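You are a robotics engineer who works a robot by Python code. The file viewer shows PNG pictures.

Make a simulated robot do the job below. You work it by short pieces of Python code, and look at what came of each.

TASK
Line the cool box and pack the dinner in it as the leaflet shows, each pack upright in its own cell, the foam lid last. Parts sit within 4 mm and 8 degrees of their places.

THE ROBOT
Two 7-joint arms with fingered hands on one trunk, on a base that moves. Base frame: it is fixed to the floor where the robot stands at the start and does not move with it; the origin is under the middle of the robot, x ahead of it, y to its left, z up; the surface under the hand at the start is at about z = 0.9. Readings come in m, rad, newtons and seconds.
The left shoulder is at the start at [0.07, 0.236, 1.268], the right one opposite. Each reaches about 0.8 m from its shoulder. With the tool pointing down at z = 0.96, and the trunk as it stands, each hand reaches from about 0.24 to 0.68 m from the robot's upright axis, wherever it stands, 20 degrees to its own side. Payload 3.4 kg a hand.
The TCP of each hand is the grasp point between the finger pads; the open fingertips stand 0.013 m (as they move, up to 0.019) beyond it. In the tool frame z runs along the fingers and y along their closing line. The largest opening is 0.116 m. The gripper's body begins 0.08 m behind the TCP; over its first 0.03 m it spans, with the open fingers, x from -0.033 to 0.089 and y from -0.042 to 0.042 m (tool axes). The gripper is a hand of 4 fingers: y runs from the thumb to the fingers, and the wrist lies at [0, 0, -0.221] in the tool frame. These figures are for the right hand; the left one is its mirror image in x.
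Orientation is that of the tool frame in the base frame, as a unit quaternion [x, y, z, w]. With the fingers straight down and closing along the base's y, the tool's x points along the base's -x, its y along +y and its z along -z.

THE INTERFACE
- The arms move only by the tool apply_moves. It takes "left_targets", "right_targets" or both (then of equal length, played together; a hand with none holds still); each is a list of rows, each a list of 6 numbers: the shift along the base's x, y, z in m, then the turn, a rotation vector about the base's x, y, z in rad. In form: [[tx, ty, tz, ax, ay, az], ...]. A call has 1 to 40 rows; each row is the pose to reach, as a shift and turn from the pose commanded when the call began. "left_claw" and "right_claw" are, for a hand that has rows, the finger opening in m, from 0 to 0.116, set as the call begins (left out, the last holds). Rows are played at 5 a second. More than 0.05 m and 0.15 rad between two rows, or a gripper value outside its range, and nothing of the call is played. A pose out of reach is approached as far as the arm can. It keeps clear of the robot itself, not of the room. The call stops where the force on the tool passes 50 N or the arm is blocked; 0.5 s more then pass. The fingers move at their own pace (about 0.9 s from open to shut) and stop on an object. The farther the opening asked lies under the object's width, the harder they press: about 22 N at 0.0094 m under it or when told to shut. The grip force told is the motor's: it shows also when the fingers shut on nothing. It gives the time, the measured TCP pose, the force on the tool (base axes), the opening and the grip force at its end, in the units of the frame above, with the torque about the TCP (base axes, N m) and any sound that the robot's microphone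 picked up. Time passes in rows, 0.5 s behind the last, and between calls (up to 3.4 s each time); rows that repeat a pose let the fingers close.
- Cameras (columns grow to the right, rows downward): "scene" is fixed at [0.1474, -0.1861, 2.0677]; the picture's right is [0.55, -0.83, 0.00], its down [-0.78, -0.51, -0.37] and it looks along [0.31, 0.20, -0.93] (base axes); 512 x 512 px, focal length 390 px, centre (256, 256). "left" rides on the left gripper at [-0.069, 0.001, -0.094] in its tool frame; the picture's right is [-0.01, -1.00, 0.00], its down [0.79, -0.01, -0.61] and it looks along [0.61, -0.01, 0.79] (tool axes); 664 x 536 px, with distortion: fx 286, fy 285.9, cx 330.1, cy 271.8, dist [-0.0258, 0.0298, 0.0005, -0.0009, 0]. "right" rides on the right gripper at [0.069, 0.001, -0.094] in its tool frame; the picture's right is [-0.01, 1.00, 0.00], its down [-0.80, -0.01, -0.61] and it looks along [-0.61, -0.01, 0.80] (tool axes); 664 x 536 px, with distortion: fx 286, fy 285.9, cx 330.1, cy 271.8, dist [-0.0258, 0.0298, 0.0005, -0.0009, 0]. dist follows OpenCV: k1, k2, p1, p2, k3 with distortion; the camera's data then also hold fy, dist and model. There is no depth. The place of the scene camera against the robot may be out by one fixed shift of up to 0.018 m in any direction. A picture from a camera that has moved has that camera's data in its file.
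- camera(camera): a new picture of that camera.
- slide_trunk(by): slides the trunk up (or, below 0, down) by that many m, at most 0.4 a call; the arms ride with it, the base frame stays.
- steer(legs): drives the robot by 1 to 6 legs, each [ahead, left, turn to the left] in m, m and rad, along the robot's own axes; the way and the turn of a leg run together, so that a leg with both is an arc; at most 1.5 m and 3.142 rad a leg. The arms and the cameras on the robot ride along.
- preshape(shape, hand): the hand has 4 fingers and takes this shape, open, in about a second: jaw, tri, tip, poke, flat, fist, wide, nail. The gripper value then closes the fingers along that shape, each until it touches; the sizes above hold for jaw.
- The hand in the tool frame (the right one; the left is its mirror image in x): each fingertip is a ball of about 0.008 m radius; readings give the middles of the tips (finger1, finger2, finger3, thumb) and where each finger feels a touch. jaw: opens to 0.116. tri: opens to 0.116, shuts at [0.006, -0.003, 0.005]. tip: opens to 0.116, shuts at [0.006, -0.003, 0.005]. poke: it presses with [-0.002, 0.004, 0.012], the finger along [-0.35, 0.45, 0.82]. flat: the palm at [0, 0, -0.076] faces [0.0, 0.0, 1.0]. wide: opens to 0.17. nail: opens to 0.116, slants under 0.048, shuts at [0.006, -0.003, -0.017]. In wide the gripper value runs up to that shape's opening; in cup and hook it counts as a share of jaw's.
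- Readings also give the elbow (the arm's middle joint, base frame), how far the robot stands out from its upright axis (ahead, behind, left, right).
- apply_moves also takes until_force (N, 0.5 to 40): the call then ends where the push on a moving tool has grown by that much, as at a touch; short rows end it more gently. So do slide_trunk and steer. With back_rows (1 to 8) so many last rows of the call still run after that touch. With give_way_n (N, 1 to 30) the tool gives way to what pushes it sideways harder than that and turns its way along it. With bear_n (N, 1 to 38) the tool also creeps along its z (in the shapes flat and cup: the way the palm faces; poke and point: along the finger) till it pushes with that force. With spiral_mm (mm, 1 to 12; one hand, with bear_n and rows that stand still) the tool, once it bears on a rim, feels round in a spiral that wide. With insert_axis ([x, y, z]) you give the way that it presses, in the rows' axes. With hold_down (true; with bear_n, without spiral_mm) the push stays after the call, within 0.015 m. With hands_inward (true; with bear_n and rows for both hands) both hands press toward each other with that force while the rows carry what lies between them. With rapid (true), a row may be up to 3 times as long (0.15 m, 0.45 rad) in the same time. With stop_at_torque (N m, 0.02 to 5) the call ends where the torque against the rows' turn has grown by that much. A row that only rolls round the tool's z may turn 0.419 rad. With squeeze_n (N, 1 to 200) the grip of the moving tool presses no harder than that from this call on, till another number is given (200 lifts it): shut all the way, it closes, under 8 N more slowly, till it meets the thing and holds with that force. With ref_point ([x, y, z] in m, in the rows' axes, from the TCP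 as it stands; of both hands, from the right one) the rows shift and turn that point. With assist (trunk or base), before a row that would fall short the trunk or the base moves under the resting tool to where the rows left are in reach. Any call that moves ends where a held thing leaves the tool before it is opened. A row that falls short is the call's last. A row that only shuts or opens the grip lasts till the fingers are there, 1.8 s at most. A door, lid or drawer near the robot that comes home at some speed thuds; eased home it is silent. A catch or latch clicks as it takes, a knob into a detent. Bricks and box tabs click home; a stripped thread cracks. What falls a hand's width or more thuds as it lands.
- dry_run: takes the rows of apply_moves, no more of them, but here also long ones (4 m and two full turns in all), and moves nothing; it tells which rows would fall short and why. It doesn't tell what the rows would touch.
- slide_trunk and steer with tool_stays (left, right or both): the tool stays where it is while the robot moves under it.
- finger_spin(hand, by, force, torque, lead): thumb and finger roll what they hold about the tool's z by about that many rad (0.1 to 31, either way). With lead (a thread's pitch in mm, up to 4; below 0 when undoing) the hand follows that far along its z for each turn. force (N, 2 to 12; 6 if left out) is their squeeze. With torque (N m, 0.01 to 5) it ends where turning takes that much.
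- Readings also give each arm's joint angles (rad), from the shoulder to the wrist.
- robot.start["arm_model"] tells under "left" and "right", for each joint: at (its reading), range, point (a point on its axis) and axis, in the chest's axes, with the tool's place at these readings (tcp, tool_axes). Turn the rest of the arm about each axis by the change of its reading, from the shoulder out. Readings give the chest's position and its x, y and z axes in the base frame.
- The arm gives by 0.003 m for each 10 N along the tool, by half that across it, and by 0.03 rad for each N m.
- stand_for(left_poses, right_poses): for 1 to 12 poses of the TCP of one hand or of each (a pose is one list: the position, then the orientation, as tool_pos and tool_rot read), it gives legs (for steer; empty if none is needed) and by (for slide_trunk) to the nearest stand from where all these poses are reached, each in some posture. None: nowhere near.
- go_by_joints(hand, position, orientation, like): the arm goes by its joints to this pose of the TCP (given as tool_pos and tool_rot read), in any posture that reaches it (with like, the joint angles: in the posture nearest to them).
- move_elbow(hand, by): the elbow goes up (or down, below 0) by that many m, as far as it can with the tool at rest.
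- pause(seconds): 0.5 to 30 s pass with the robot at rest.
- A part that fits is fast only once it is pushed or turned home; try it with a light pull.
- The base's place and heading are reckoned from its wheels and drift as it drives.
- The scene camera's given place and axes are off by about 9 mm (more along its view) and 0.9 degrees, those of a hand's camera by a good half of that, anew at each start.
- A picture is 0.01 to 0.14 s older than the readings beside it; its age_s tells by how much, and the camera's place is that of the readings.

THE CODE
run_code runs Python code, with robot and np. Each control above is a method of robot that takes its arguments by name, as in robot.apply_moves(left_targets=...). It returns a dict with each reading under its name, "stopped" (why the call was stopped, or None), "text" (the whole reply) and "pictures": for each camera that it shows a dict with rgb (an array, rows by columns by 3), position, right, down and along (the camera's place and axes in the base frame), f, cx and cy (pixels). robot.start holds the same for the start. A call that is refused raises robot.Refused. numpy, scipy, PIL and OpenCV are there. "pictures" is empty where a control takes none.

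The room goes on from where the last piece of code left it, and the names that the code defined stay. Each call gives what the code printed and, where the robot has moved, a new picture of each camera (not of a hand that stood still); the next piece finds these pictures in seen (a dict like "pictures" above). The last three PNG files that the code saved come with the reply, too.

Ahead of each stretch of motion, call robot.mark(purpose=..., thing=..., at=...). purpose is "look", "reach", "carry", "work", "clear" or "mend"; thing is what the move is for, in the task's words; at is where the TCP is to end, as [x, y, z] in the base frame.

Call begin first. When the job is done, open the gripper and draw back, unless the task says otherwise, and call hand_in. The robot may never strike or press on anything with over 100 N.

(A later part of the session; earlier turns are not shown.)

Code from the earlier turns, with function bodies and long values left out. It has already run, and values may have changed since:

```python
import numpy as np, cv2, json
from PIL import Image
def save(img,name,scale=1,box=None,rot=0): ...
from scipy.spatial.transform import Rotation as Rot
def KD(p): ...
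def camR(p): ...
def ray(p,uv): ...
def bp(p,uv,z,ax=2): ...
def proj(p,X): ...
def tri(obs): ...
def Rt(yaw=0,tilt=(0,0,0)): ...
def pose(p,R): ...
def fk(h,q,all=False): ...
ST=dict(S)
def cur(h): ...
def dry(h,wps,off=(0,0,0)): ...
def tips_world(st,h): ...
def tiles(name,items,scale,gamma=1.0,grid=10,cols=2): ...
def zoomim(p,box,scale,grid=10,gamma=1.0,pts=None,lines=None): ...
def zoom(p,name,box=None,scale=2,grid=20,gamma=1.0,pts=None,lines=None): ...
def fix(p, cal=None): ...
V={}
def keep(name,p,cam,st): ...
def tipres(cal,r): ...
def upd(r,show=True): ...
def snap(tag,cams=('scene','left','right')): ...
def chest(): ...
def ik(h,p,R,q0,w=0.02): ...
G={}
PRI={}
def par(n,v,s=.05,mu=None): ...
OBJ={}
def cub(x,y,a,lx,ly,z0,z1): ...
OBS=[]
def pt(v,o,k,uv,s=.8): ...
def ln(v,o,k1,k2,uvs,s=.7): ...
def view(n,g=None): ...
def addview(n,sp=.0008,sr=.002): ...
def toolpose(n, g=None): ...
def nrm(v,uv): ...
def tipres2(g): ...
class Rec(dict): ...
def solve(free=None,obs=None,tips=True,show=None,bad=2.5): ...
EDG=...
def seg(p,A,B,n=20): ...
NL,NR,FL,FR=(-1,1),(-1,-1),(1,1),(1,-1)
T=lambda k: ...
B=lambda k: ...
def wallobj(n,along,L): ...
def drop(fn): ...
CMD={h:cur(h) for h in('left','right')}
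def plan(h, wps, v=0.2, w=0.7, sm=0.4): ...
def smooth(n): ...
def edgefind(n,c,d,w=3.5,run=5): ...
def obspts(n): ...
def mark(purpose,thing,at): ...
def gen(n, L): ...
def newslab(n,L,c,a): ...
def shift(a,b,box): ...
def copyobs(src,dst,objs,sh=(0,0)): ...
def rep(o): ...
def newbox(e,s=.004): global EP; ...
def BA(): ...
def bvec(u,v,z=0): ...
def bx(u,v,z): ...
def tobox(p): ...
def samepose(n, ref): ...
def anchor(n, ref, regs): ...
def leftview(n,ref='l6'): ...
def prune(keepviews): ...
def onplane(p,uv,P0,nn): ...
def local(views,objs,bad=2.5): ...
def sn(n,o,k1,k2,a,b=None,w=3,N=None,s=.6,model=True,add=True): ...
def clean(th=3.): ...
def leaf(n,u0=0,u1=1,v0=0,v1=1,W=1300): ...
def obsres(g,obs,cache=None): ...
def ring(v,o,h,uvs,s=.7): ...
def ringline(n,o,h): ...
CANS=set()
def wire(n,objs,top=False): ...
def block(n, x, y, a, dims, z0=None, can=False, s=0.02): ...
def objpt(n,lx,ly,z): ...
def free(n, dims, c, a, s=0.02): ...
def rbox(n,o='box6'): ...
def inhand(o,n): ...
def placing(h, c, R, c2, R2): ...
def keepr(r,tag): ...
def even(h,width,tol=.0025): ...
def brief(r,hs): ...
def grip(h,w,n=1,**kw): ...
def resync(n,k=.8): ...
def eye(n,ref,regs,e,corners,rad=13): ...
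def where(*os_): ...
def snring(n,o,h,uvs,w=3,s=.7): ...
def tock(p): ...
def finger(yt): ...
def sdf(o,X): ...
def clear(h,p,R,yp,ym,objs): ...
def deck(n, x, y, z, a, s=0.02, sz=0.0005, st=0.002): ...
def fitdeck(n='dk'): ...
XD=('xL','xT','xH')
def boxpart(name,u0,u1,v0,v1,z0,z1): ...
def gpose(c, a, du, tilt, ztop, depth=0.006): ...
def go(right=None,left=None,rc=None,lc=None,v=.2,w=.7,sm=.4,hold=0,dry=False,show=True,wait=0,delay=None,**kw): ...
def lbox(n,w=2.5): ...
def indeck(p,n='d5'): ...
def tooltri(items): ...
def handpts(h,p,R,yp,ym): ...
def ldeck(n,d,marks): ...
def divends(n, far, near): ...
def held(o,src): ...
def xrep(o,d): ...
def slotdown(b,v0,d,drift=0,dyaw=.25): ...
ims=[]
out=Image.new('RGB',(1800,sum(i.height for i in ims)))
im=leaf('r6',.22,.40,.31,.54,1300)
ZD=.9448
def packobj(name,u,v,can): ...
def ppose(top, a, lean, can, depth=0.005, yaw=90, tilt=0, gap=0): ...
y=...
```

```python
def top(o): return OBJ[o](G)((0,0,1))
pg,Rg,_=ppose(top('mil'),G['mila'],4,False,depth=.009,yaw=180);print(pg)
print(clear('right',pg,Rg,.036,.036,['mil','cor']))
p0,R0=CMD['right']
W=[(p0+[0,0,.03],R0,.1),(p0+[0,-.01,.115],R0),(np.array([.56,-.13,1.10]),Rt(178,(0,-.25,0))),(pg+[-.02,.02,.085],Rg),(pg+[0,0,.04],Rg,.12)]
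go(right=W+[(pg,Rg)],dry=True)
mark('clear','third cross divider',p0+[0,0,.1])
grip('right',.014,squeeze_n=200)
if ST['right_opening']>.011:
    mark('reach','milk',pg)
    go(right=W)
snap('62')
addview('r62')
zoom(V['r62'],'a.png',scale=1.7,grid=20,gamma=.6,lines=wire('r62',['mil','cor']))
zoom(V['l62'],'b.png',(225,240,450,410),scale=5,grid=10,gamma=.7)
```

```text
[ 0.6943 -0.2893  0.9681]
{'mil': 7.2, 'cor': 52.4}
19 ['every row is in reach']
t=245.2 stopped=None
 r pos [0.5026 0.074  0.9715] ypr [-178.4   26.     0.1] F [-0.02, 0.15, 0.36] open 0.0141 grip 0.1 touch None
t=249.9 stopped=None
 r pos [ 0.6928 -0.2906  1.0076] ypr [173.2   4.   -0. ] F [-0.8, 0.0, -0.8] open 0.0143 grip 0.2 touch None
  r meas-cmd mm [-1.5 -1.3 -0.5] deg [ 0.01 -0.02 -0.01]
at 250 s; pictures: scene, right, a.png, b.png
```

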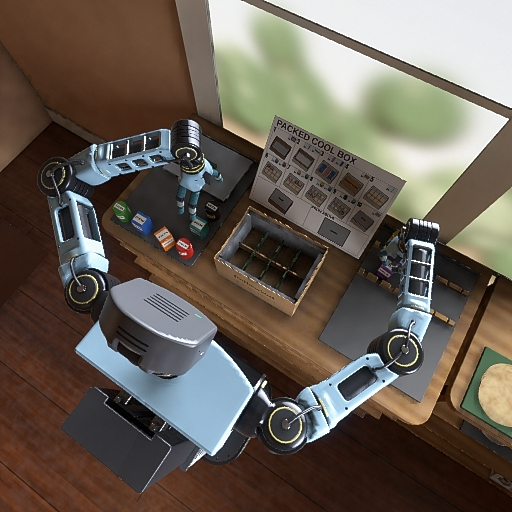

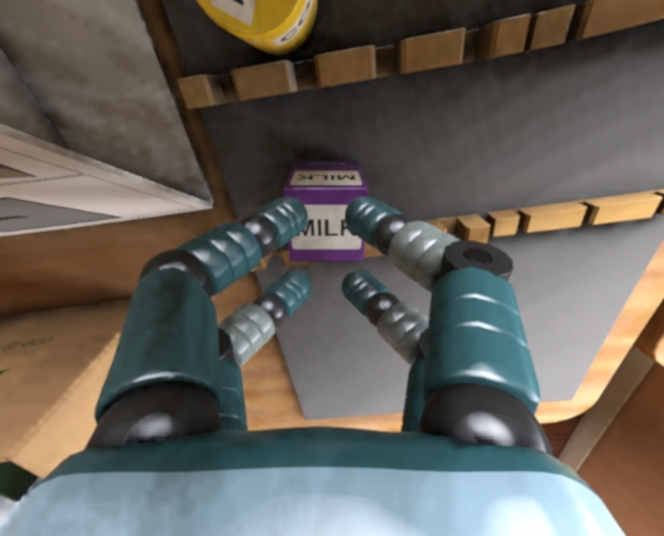

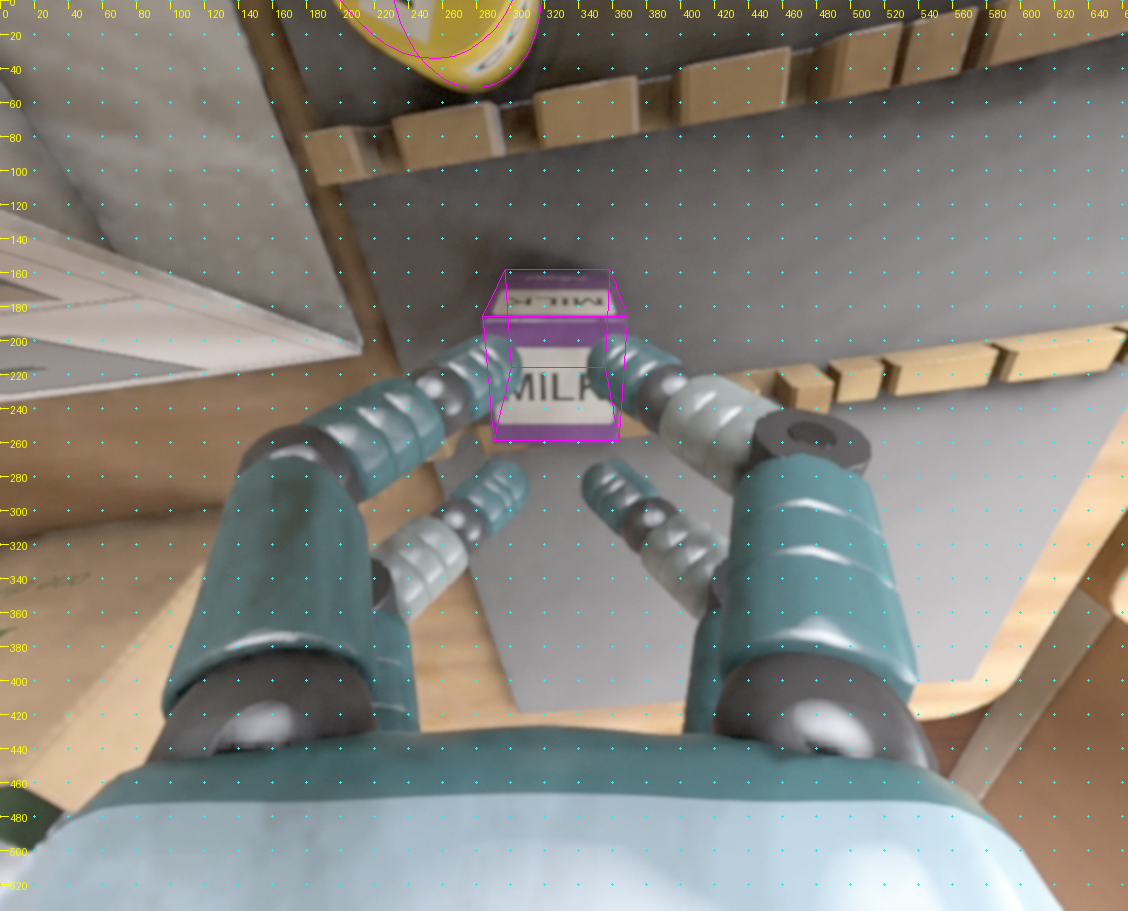

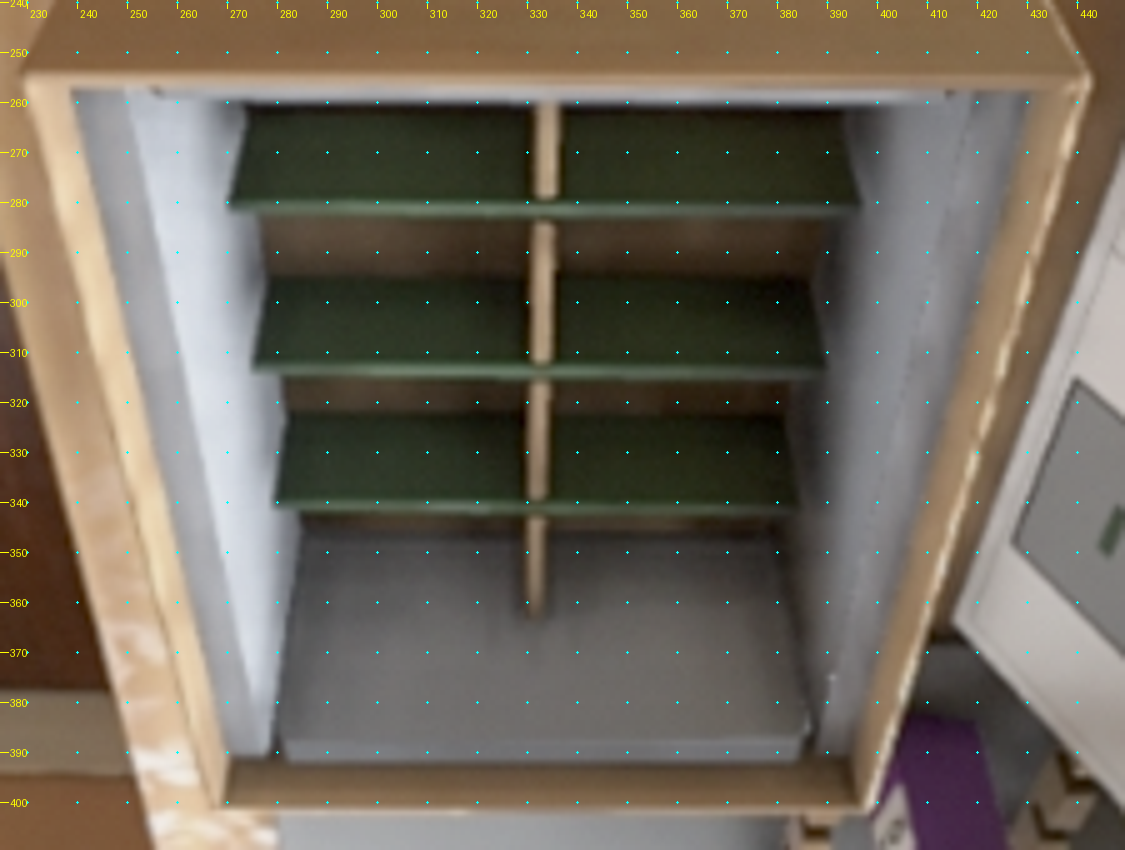

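```python
def hands_in(n):
    st=V[n]['st'];out=[]
    for h in('left','right'):
        m=h[0]+n[1:]
        if m in V: tp,TR=toolpose(m);R=Rot.from_matrix(TR)
        else: tp,R=np.array(st[h+'_tool_pos']),Rot.from_quat(st[h+'_tool_rot'])
        ft=np.array(st[h+'_fingertips']);X,r=handpts(h,tp,R,ft[ft[:,1]>0,1].mean(),-ft[ft[:,1]<0,1].mean())
        r=r.copy();r[120:]=np.maximum(r[120:],.012)
        cam=np.array(view(n)['position']);k=np.linalg.norm(X-cam,axis=1)>.034
        out.append((X[k],r[k]))
    return np.vstack([o[0] for o in out]),np.concatenate([o[1] for o in out])
def visible(n,P,occ,H,margin=.0025):
    cam=np.array(view(n)['position']);D=P-cam;L=np.linalg.norm(D,axis=1);D=D/L[:,None];X,r=H
    t=np.clip(D@(X-cam).T,0,L[:,None]-.003);d=np.linalg.norm(cam+t[...,None]*D[:,None]-X,axis=2)
    ok=(d>r+margin).all(1)
    for o,m in occ:
        s=np.linspace(.002,.2,150);Q=P[:,None]-np.minimum(s,L[:,None]-.01)[...,None]*D[:,None]
        sd=sdf(o,Q.reshape(-1,3)).reshape(len(P),-1);ok&=(sd>np.minimum(m,(s-.002)*.2-.0003) if m>0 else sd>m).all(1)
    uv=proj(view(n),P);return ok&(uv[:,0]>6)&(uv[:,0]<657)&(uv[:,1]>6)&(uv[:,1]<529)&((P-cam)@np.array(view(n)['along'])>.4*L)
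def auto(n,o,occ=(),w=3,topo=False,s=.8,gmin=4,edges=None):
    # snap the visible edges of a block or can to the picture
    H=hands_in(n);f=OBJ[o](G);p=view(n);oc=[(o,-.0003)]+[(x,.002) for x in occ];cnt=0
    OBS[:]=[x for x in OBS if not(x[0]==n and x[1]==o and x[3] is not None)]
    if o in CANS:
        for h in((1,) if topo else (1,0)):
            A=np.linspace(0,2*np.pi,20,endpoint=False);P=np.array([f((np.cos(a),np.sin(a),h)) for a in A]);P2=np.array([f((np.cos(a+.02),np.sin(a+.02),h)) for a in A]);out=[]
            for q,q2,ok in zip(proj(p,P),proj(p,P2),visible(n,P,oc,H)):
                if ok:
                    e,g=edgefind(n,q,(q2-q)/np.linalg.norm(q2-q),w,run=2)
                    if e is not None and g>gmin: out.append(e)
            if out: ring(n,o,h,out,s);cnt+=len(out)
        return cnt
    for k1,k2 in edges or EDG:
        if topo and not(k1[2] and k2[2]): continue
        a,b=f(k1),f(k2);P=a+np.linspace(.12,.88,6)[:,None]*(b-a);out=[]
        if np.linalg.norm(proj(p,a)-proj(p,b))<10: continue
        for q,q2,ok in zip(proj(p,P),proj(p,P+.01*(b-a)),visible(n,P,oc,H)):
            if ok:
                e,g=edgefind(n,q,(q2-q)/np.linalg.norm(q2-q),w,run=2)
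                if e is not None and g>gmin: out.append(e)
        if out: ln(n,o,k1,k2,out,s);cnt+=len(out)
    return cnt
def opts_(n,o=None): return [q for x in OBS if x[0]==n and(o is None or x[1] in o) for q in x[4]]
n='r62'
for i in range(3): PRI[f'{n}_{i}']=(0,.0013)
for w in(4,2):
    print(auto(n,'mil',w=w),auto(n,'cor',w=w));local([n],[])
solve(free=lambda k:k[:-1] in('mil','mi','cor') or k.startswith('r62_'),obs=[o for o in OBS if o[1] in('mil','cor')],tips=False)
zoom(V[n],'a.png',(190,0,420,290),scale=4,grid=0,gamma=.6,lines=wire(n,['mil','cor']),pts=opts_(n))
n='l62';lbox(n)
deck('d8',G['d7x'],G['d7y'],G['d7z'],G['d7a'],s=.0012,sz=.0002,st=.001)
sn(n,'d8V',T(NL),T(NR),(331.7,265),(329.7,355),w=1.5,model=False,N=7);sn(n,'d8V',T(FL),T(FR),(335.8,265),(333.3,355),w=1.5,model=False,N=7);pt(n,'d8V',(0,-1,1),(331.5,362.5))
for i,v,pp in((1,-.0577,((279,339.3),(384.2,340),(281.8,322),(381,322.7))),(2,0,((275,312),(389.7,312.7),(278,294.5),(386.5,294.7))),(3,.0577,((270.3,279.5),(396.3,280),None,None))):
    block(f'X{i}',*objpt('d8',0,v,0)[:2],G['d8a'],XD,z0=.9455,s=.0015);PRI[f'X{i}z']=(.9455,.0004)
    for k,q in zip((T(NL),T(FL),B(NL),B(FL)),pp):
        if q: pt(n,f'X{i}',k,q,.5)
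local([n],['d8','X1','X2','X3']);where('d8','X1','X2','X3')
```

```text
31 13
rms 1.87 n 6
  bad ('r62', 'mil', (1, 1, 0), (1, 1, 1)) [-0.6 -0.7 -0.9 -4.1 -4.3 -1.4]

26 13
rms 1.11 n 6

rms 1.03 n 14
  bad ('r40', 'cor', 'ring', 1) [ 1.2  0.3 -2.9 -3.6]
miW=0.0419(0.2) miL=0.0413(0.3) miH=0.0641(0.3) milx=0.6946(0.2) mily=-0.2896(0.2) mila=-0.1131(5.8) corx=0.7987(0.2) cory=-0.2741(0.2)
rms 0.64 n 24
d8x=0.5054(0.3) d8y=0.0176(1.1) d8z=0.9427(0.2) d8a=0.0372(4.0) d8p=0.0000(1.0) d8r=0.0000(1.0) X1x=0.5071(0.5) X1y=-0.0424(0.7) X1a=0.0425(7.9) X1z=0.9457(0.4) X2x=0.5050(0.4) X2y=0.0164(0.6) X2a=0.0473(6.9) X2z=0.9456(0.4) X3x=0.5030(0.5) X3y=0.0735(0.6) X3a=0.0475(7.6) X3z=0.9455(0.4)
d8 [-1.7 -0.4] yaw -0.66
X1 [ -2.9 -60.4] yaw -0.35
X2 [-2.1 -1.6] yaw -0.07
X3 [-1.4 55.5] yaw -0.06
at 250 s; pictures: a.png
```

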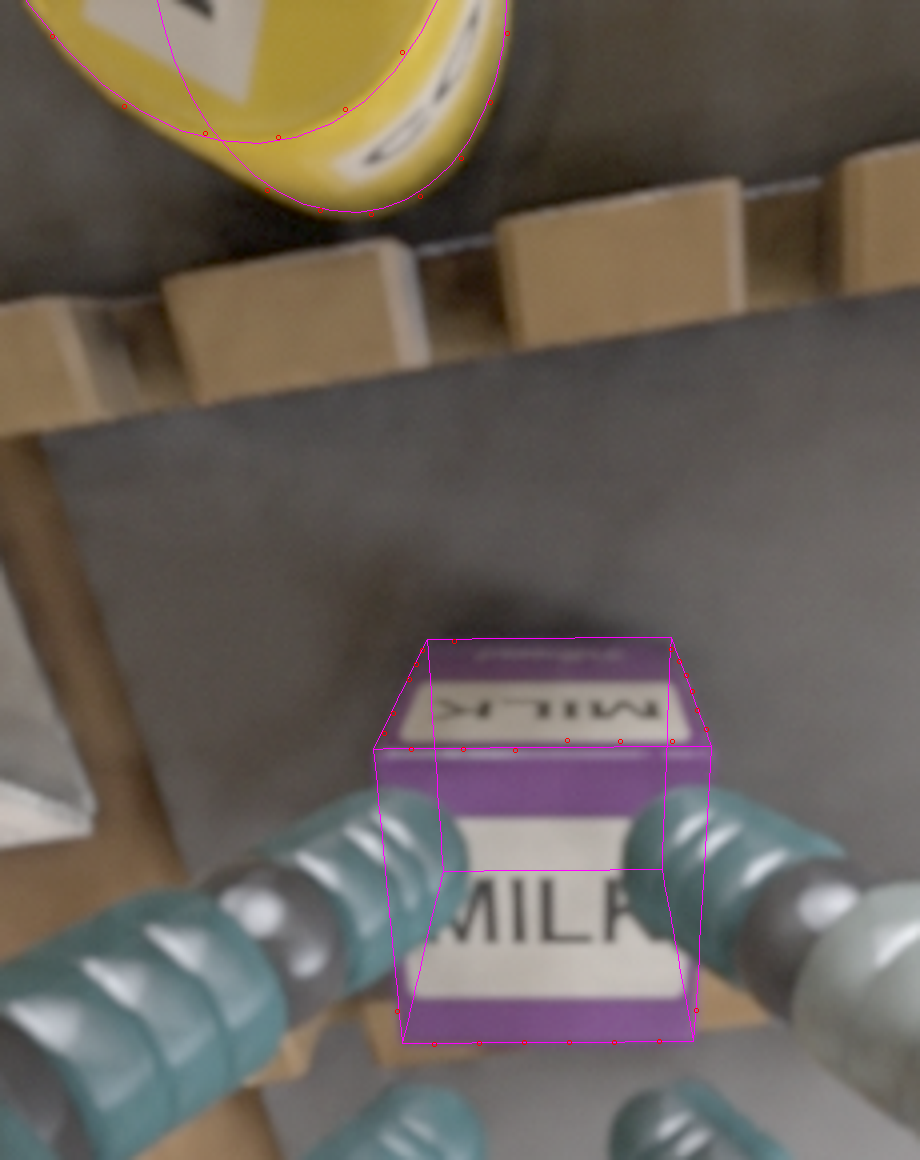

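```python
n='r61'
for i in range(3): PRI[f'{n}_{i}']=(0,.0013)
zoom(V[n],'a.png',scale=2.2,grid=20,gamma=.5,lines=wire(n,['X1','X2','X3','d8V','d8'])+wire(n,['box30','inn30'],top=True))
```

```text
at 250 s; pictures: a.png
```

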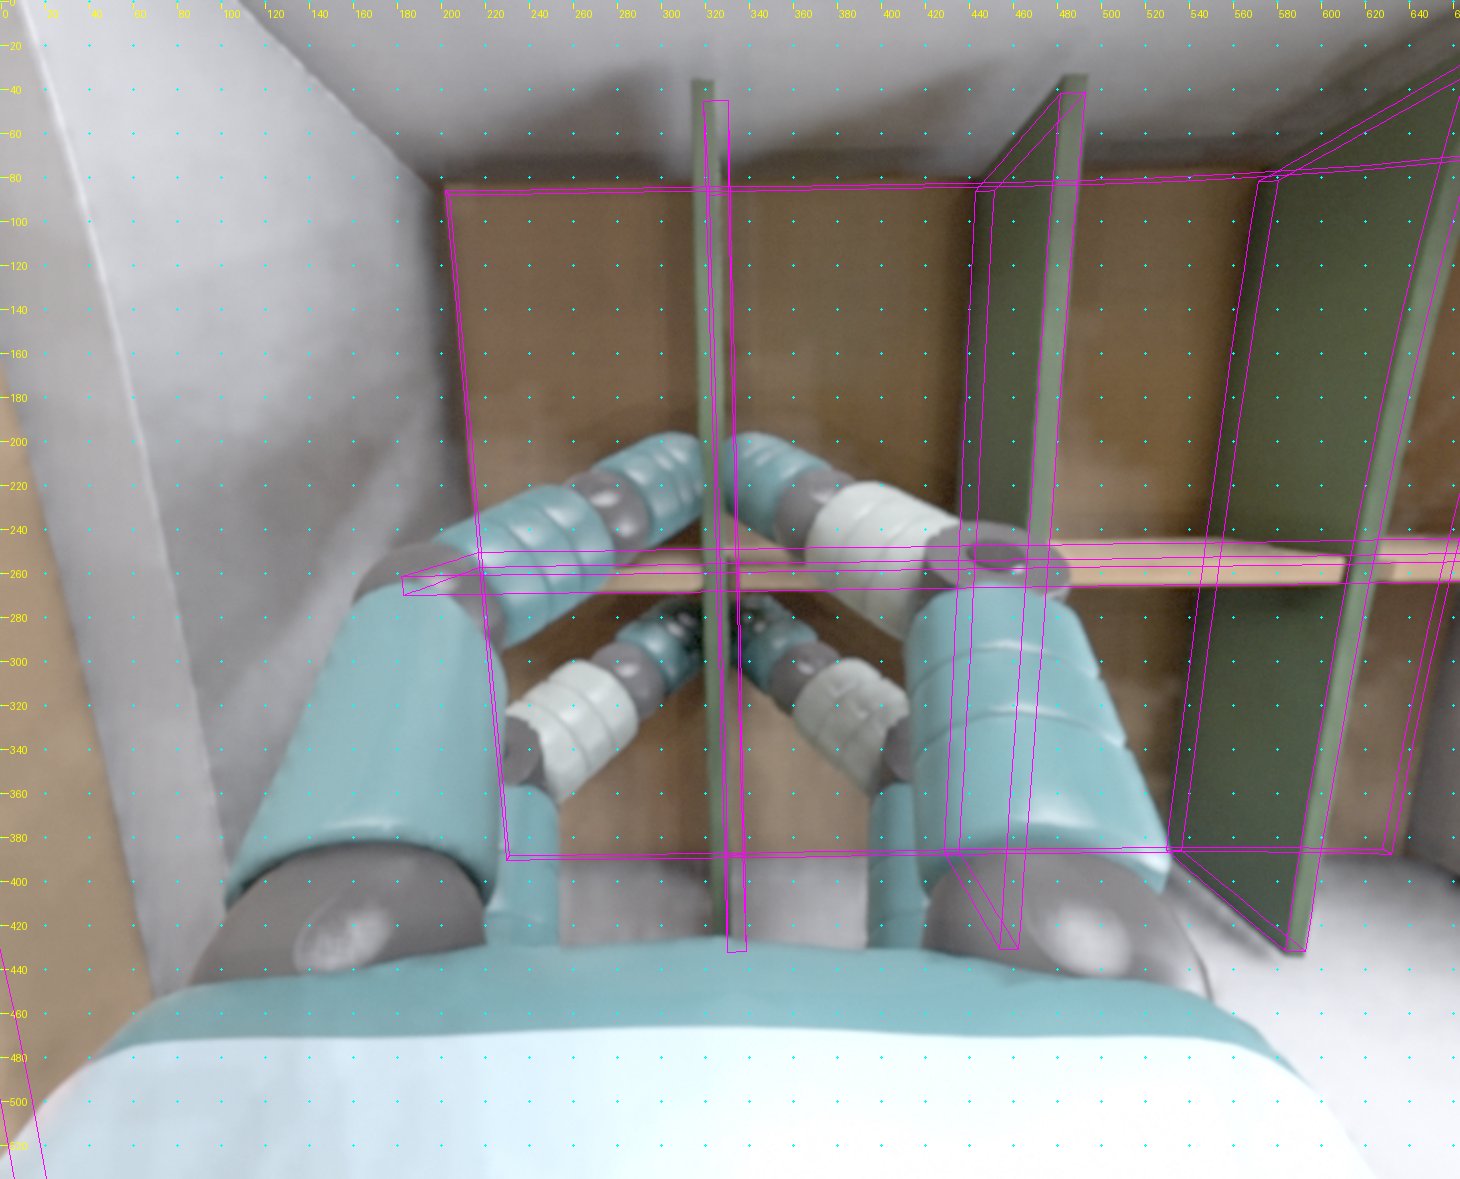

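```python
n='r61'
pt(n,'X3',T(FL),(313.7,35.5));pt(n,'X3',T(FR),(324.3,35.5));ln(n,'X3',T(NL),T(FL),[(323.7,420),(319.5,255)]);ln(n,'X3',T(NR),T(FR),[(331.7,420),(329.7,255)])
pt(n,'X2',T(FL),(482.5,33.5));pt(n,'X2',T(FR),(494,33.3));pt(n,'X1',T(NL),(584,434.5));pt(n,'X1',T(NR),(592.5,434.3))
pt(n,'d8',T(FL),(202,82.5))
local([n],[])
OC=['wF','wN','wL','wR','cF','cN','cL','cR']
XS=['X1','X2','X3','d8V']
for w in(3,2):
    for n in('r61','r59','l62'):
        for o in XS+['d8']:
            if n=='r59' and o in('X3','d8','d8V'): continue
            auto(n,o,[x for x in OC[2:]+XS if x!=o]+(['g3i'] if n=='r59' else []),w=w,topo=True,gmin=3)
    for i in(1,2,3): PRI[f'X{i}z']=(.9458,.001)
    PRI['d8z']=(.9428,.0006)
    local(['r61','r59','l62'],['d8','X1','X2','X3'])
where('d8','X1','X2','X3')
zoom(V['r59'],'a.png',scale=2.2,grid=0,gamma=.5,lines=wire('r59',['X1','X2','d8V','d8','box30'],top=True),pts=opts_('r59'))
```

```text
rms 2.32 n 6
  bad ('r61', 'd8', (1, 1, 1), None) [-6.6 -2.6]

rms 0.94 n 36
  bad ('r59', 'd7R', (-1, 0, 1), None) [-2.5 -0.4]
  bad ('l62', 'd8', (-1, -1, 1), (1, -1, 1)) [-2.4 -2.3 -2.2 -2.1  0.8 -2.3]
d8x=0.5052(0.3) d8y=0.0168(0.4) d8z=0.9421(0.4) d8a=0.0362(2.4) d8p=0.0001(1.0) d8r=0.0002(1.0) X1x=0.5072(0.4) X1y=-0.0413(0.4) X1a=0.0367(2.5) X1z=0.9464(0.5) X2x=0.5049(0.4) X2y=0.0171(0.3) X2a=0.0478(3.4) X2z=0.9469(0.5) X3x=0.5032(0.4) X3y=0.0750(0.3) X3a=0.0433(2.7) X3z=0.9471(0.5)
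rms 0.8 n 36
  bad ('r59', 'd7R', (-1, 0, 1), None) [-2.5 -0.4]
d8x=0.5052(0.3) d8y=0.0167(0.4) d8z=0.9422(0.4) d8a=0.0347(2.3) d8p=0.0003(1.0) d8r=-0.0000(1.0) X1x=0.5072(0.4) X1y=-0.0415(0.4) X1a=0.0366(2.5) X1z=0.9461(0.5) X2x=0.5050(0.4) X2y=0.0172(0.3) X2a=0.0472(3.4) X2z=0.9470(0.5) X3x=0.5032(0.4) X3y=0.0750(0.3) X3a=0.0434(2.6) X3z=0.9474(0.5)
d8 [-2.  -1.3] yaw -0.8
X1 [ -2.8 -59.6] yaw -0.69
X2 [-2.1 -0.8] yaw -0.08
X3 [-1.1 57. ] yaw -0.3
at 250 s; pictures: a.png
```

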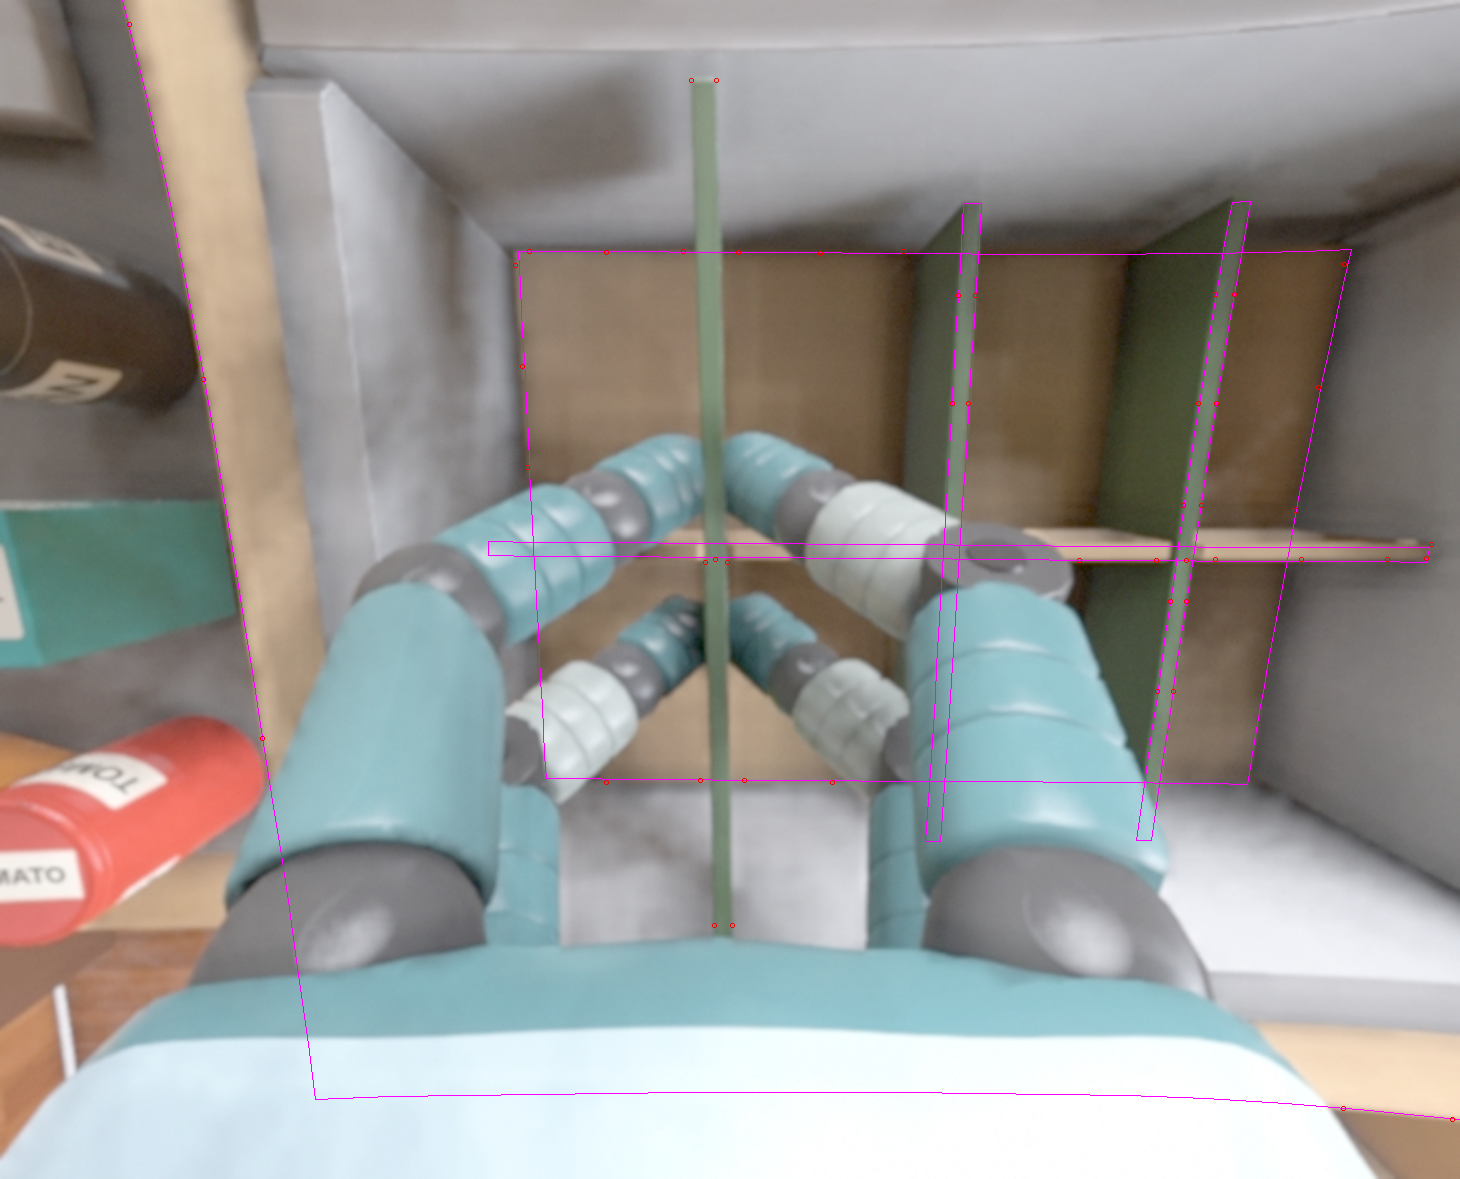

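```python
resync('r62',.8)
pg,Rg,_=ppose(top('mil'),G['mila'],4,False,depth=.009,yaw=180);print(pg)
go(right=[(pg+[0,0,.028],Rg,.03),(pg,Rg,.06)],rc=.054,squeeze_n=200,sm=.2)
snap('63',('right',));n='r63';addview(n,.0013)
for w in(4,2): auto(n,'mil',w=w);local([n],[])
tp,TR=toolpose(n);print('pack top in tool',np.round(TR.T@(top('mil')-tp)*1000,1),'wanted',np.round(Rg.inv().apply(top('mil')-pg)*1000,1))
zoom(V[n],'a.png',(190,150,470,350),scale=4,grid=0,gamma=.6,lines=wire(n,['mil']),pts=opts_(n))
```

```text
resync right [-1.3 -0.3 -1.4] [ 0.25 -0.3  -0.14]
[ 0.6942 -0.2896  0.968 ]
t=251.6 stopped=None
 r pos [ 0.6936 -0.29    0.9699] ypr [173.9   3.9   0. ] F [-0.2, 0.1, 0.0] open 0.0538 grip 0.1 touch None
  r meas-cmd mm [-0.6 -0.4  1.9] deg [-0.01  0.1   0.4 ]
rms 2.28 n 6
  bad ('r63', 'mil', (-1, -1, 1), (1, -1, 1)) [-0.2  0.1 -3.5 -3.6  0.6  0.4]
  bad ('r63', 'mil', (-1, 1, 1), (1, 1, 1)) [-1.5  2.4  2.6  2.6  3.1 -1.1]
  bad ('r63', 'mil', (1, -1, 1), (1, 1, 1)) [4.2 4.6 0.1 0.2 0.5 0.3]
  bad ('r63', 'mil', (1, 1, 0), (1, 1, 1)) [ 0.7  0.9  1.1 -3.3 -3.4  0.9]

rms 0.45 n 6

pack top in tool [ 0.6  0.8 -4.8] wanted [ 0.7  0.  -5.5]
at 252 s; pictures: scene, right, a.png
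```

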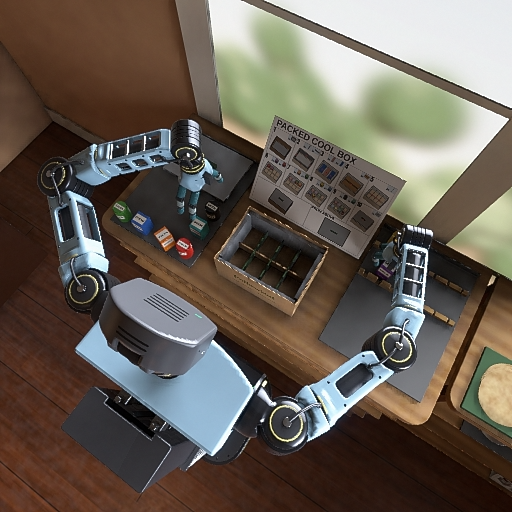

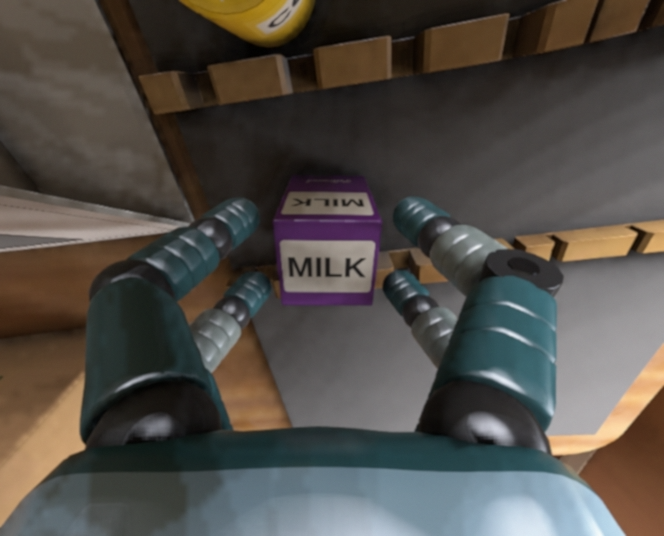

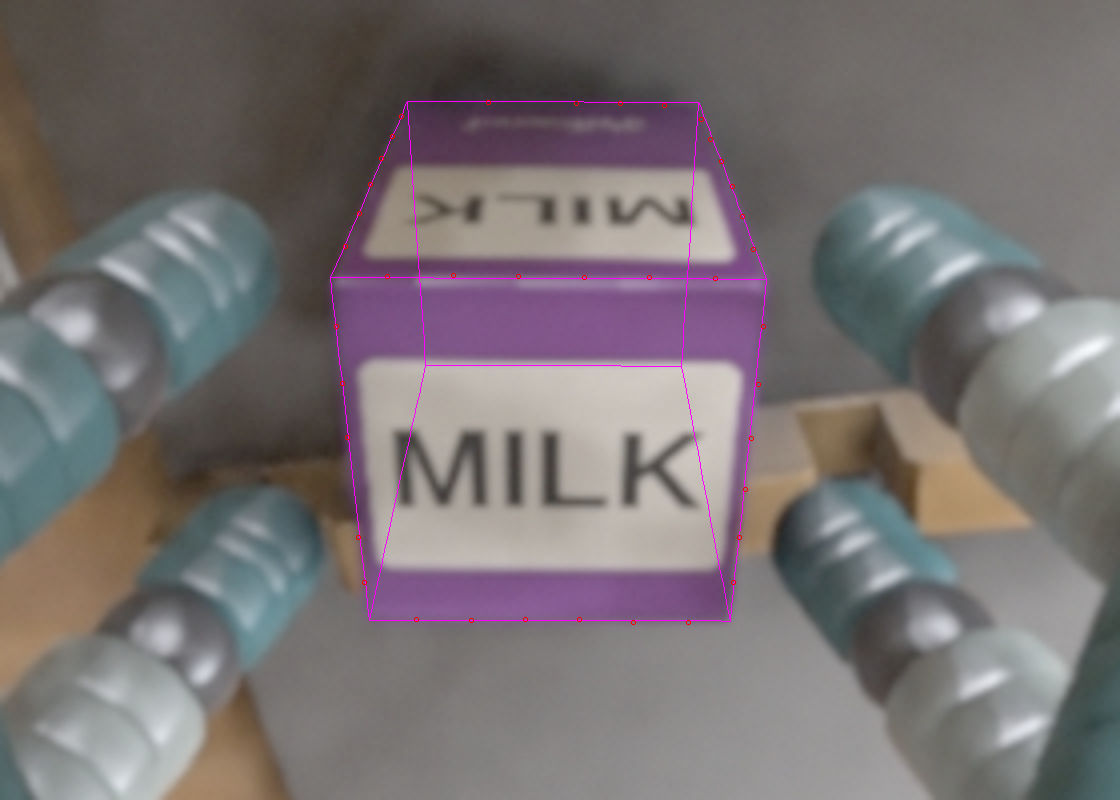

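```python
grip('right',0.0,squeeze_n=12)
ok=even('right',.0415)
snap('64',('right',));n='r64';samepose(n,'r63')
def heldpack(o,src,dims,can=False,s=.002):
    f=OBJ[src](G);free(o,dims,f((0,0,.5)),G.get(src+'a',0),s);PRI[o+'p']=(0,.05);PRI[o+'r']=(0,.05)
    if can: CANS.add(o);PRI[o+'a']=(G[o+'a'],1e-4)
MI=('miW','miL','miH')
heldpack('mi1','mil',MI)
for w in(3,2): auto(n,'mi1',w=w);local([n],['mi1'])
c,R=inhand('mi1',n)
zoom(V[n],'a.png',(190,150,470,350),scale=4,grid=0,gamma=.6,lines=wire(n,['mi1']),pts=opts_(n))
```

```text
t=252.9 stopped=None
 r pos [ 0.6936 -0.29    0.9695] ypr [173.9   4.    0.1] F [-0.03, 0.21, 0.05] open 0.0379 grip 12.6 touch [[0.0188, 0.0205, 0.0041], [-0.0196, 0.021, 0.0047], [-0.019, -0.0209, 0.0051], [0.0185, -0.0205, 0.0041]]
even grip: True
rms 1.08 n 12
mi1x=0.6944(0.3) mi1y=-0.2893(0.3) mi1z=0.9416(0.4) mi1a=-0.1234(7.8) mi1p=0.0015(3.5) mi1r=0.0221(5.6)
rms 1.09 n 12
mi1x=0.6944(0.3) mi1y=-0.2893(0.3) mi1z=0.9417(0.4) mi1a=-0.1232(7.8) mi1p=0.0013(3.5) mi1r=0.0220(5.7)
tool [ 0.6944 -0.2888  0.9687] cmd [ 0.6942 -0.2896  0.968 ] in hand [-1.9  0.6 27. ] obj in box [ 172.2 -316.2  941.7] ypr [-9.84  0.08  1.26]
at 253 s; pictures: scene, right, a.png
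```

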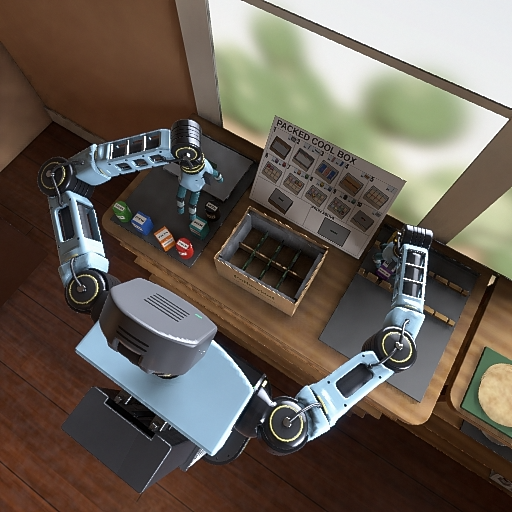

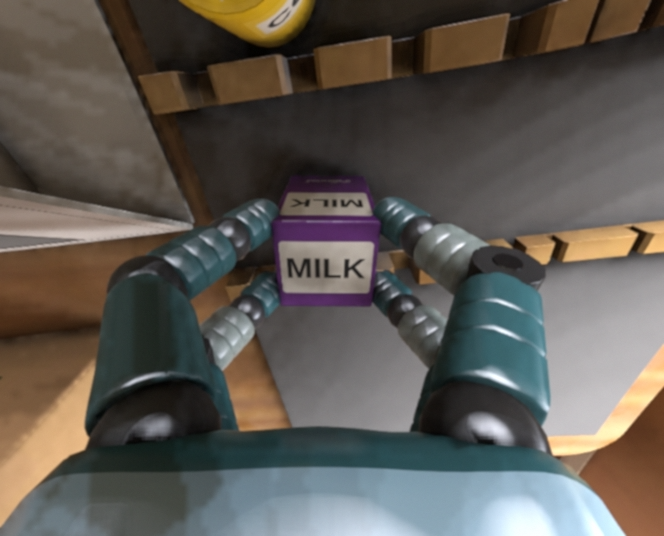

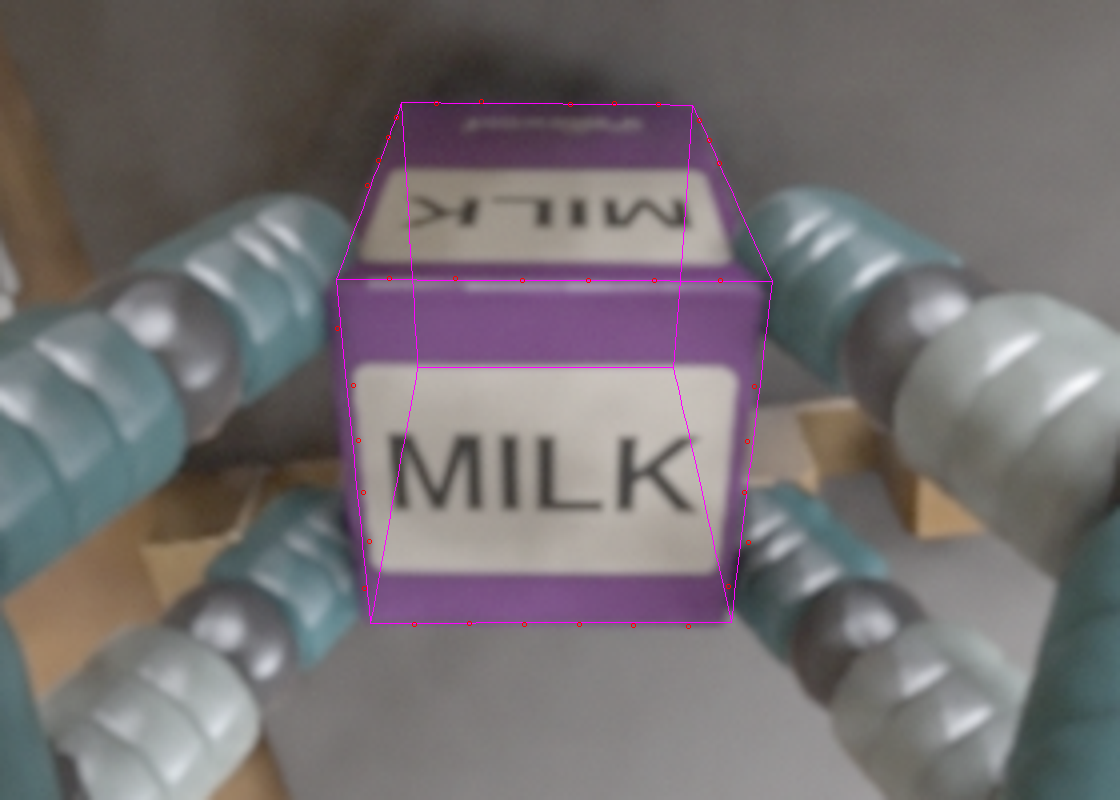

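```python
resync('r63',.8)
c0=OBJ['mil'](G)((0,0,.5));R00=Rot.from_euler('z',G['mila'])
cs=bx(.0425+.0015,.0287,.987+.032)
ph,Rh=placing('right',c0,R00,cs,Rot.from_euler('z',BA()));print(ph)
p0,R0=CMD['right']
W=[(p0+[0,0,.03],R0,.08),(p0+[-.035,.01,.13],R0),(np.array([.585,-.16,1.125]),Rh),(ph+[0,-.01,.075],Rh),(ph+[0,0,.04],Rh,.12),(ph,Rh,.07)]
go(right=W,dry=True)
mark('carry','milk',ph-[0,0,.042])
go(right=W)
even('right',.0415)
snap('65');addview('r65',.0013);lbox('l65')
free('mi2',MI,cs,BA(),.004);PRI['mi2p']=(0,.04);PRI['mi2r']=(0,.04)
zoom(V['r65'],'a.png',scale=1.8,grid=0,gamma=.6,lines=wire('r65',['mi2'])+wire('r65',XS+['box30'],top=True))
zoom(V['l65'],'b.png',(290,250,430,390),scale=7,grid=10,gamma=.7,lines=wire('l65',['mi2']))
```

```text
resync right [0.2 0.8 0.7] [0.14 0.   0.32]
[0.5494 0.0496 1.0461]
20 ['every row is in reach']
t=258.0 stopped=None
 r pos [0.5484 0.0499 1.0462] ypr [-177.1    3.7    0.1] F [-0.4, 0.0, -1.1] open 0.0379 grip 12.2 touch [[0.0188, 0.0211, 0.0045], [-0.0181, 0.0209, 0.004], [-0.0194, -0.0201, 0.0039], [0.0179, -0.0212, 0.0047]]
  r meas-cmd mm [-1.   0.3  0.1] deg [-0.19  0.31 -0.11]
even grip: True
at 258 s; pictures: scene, right, a.png, b.png
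```

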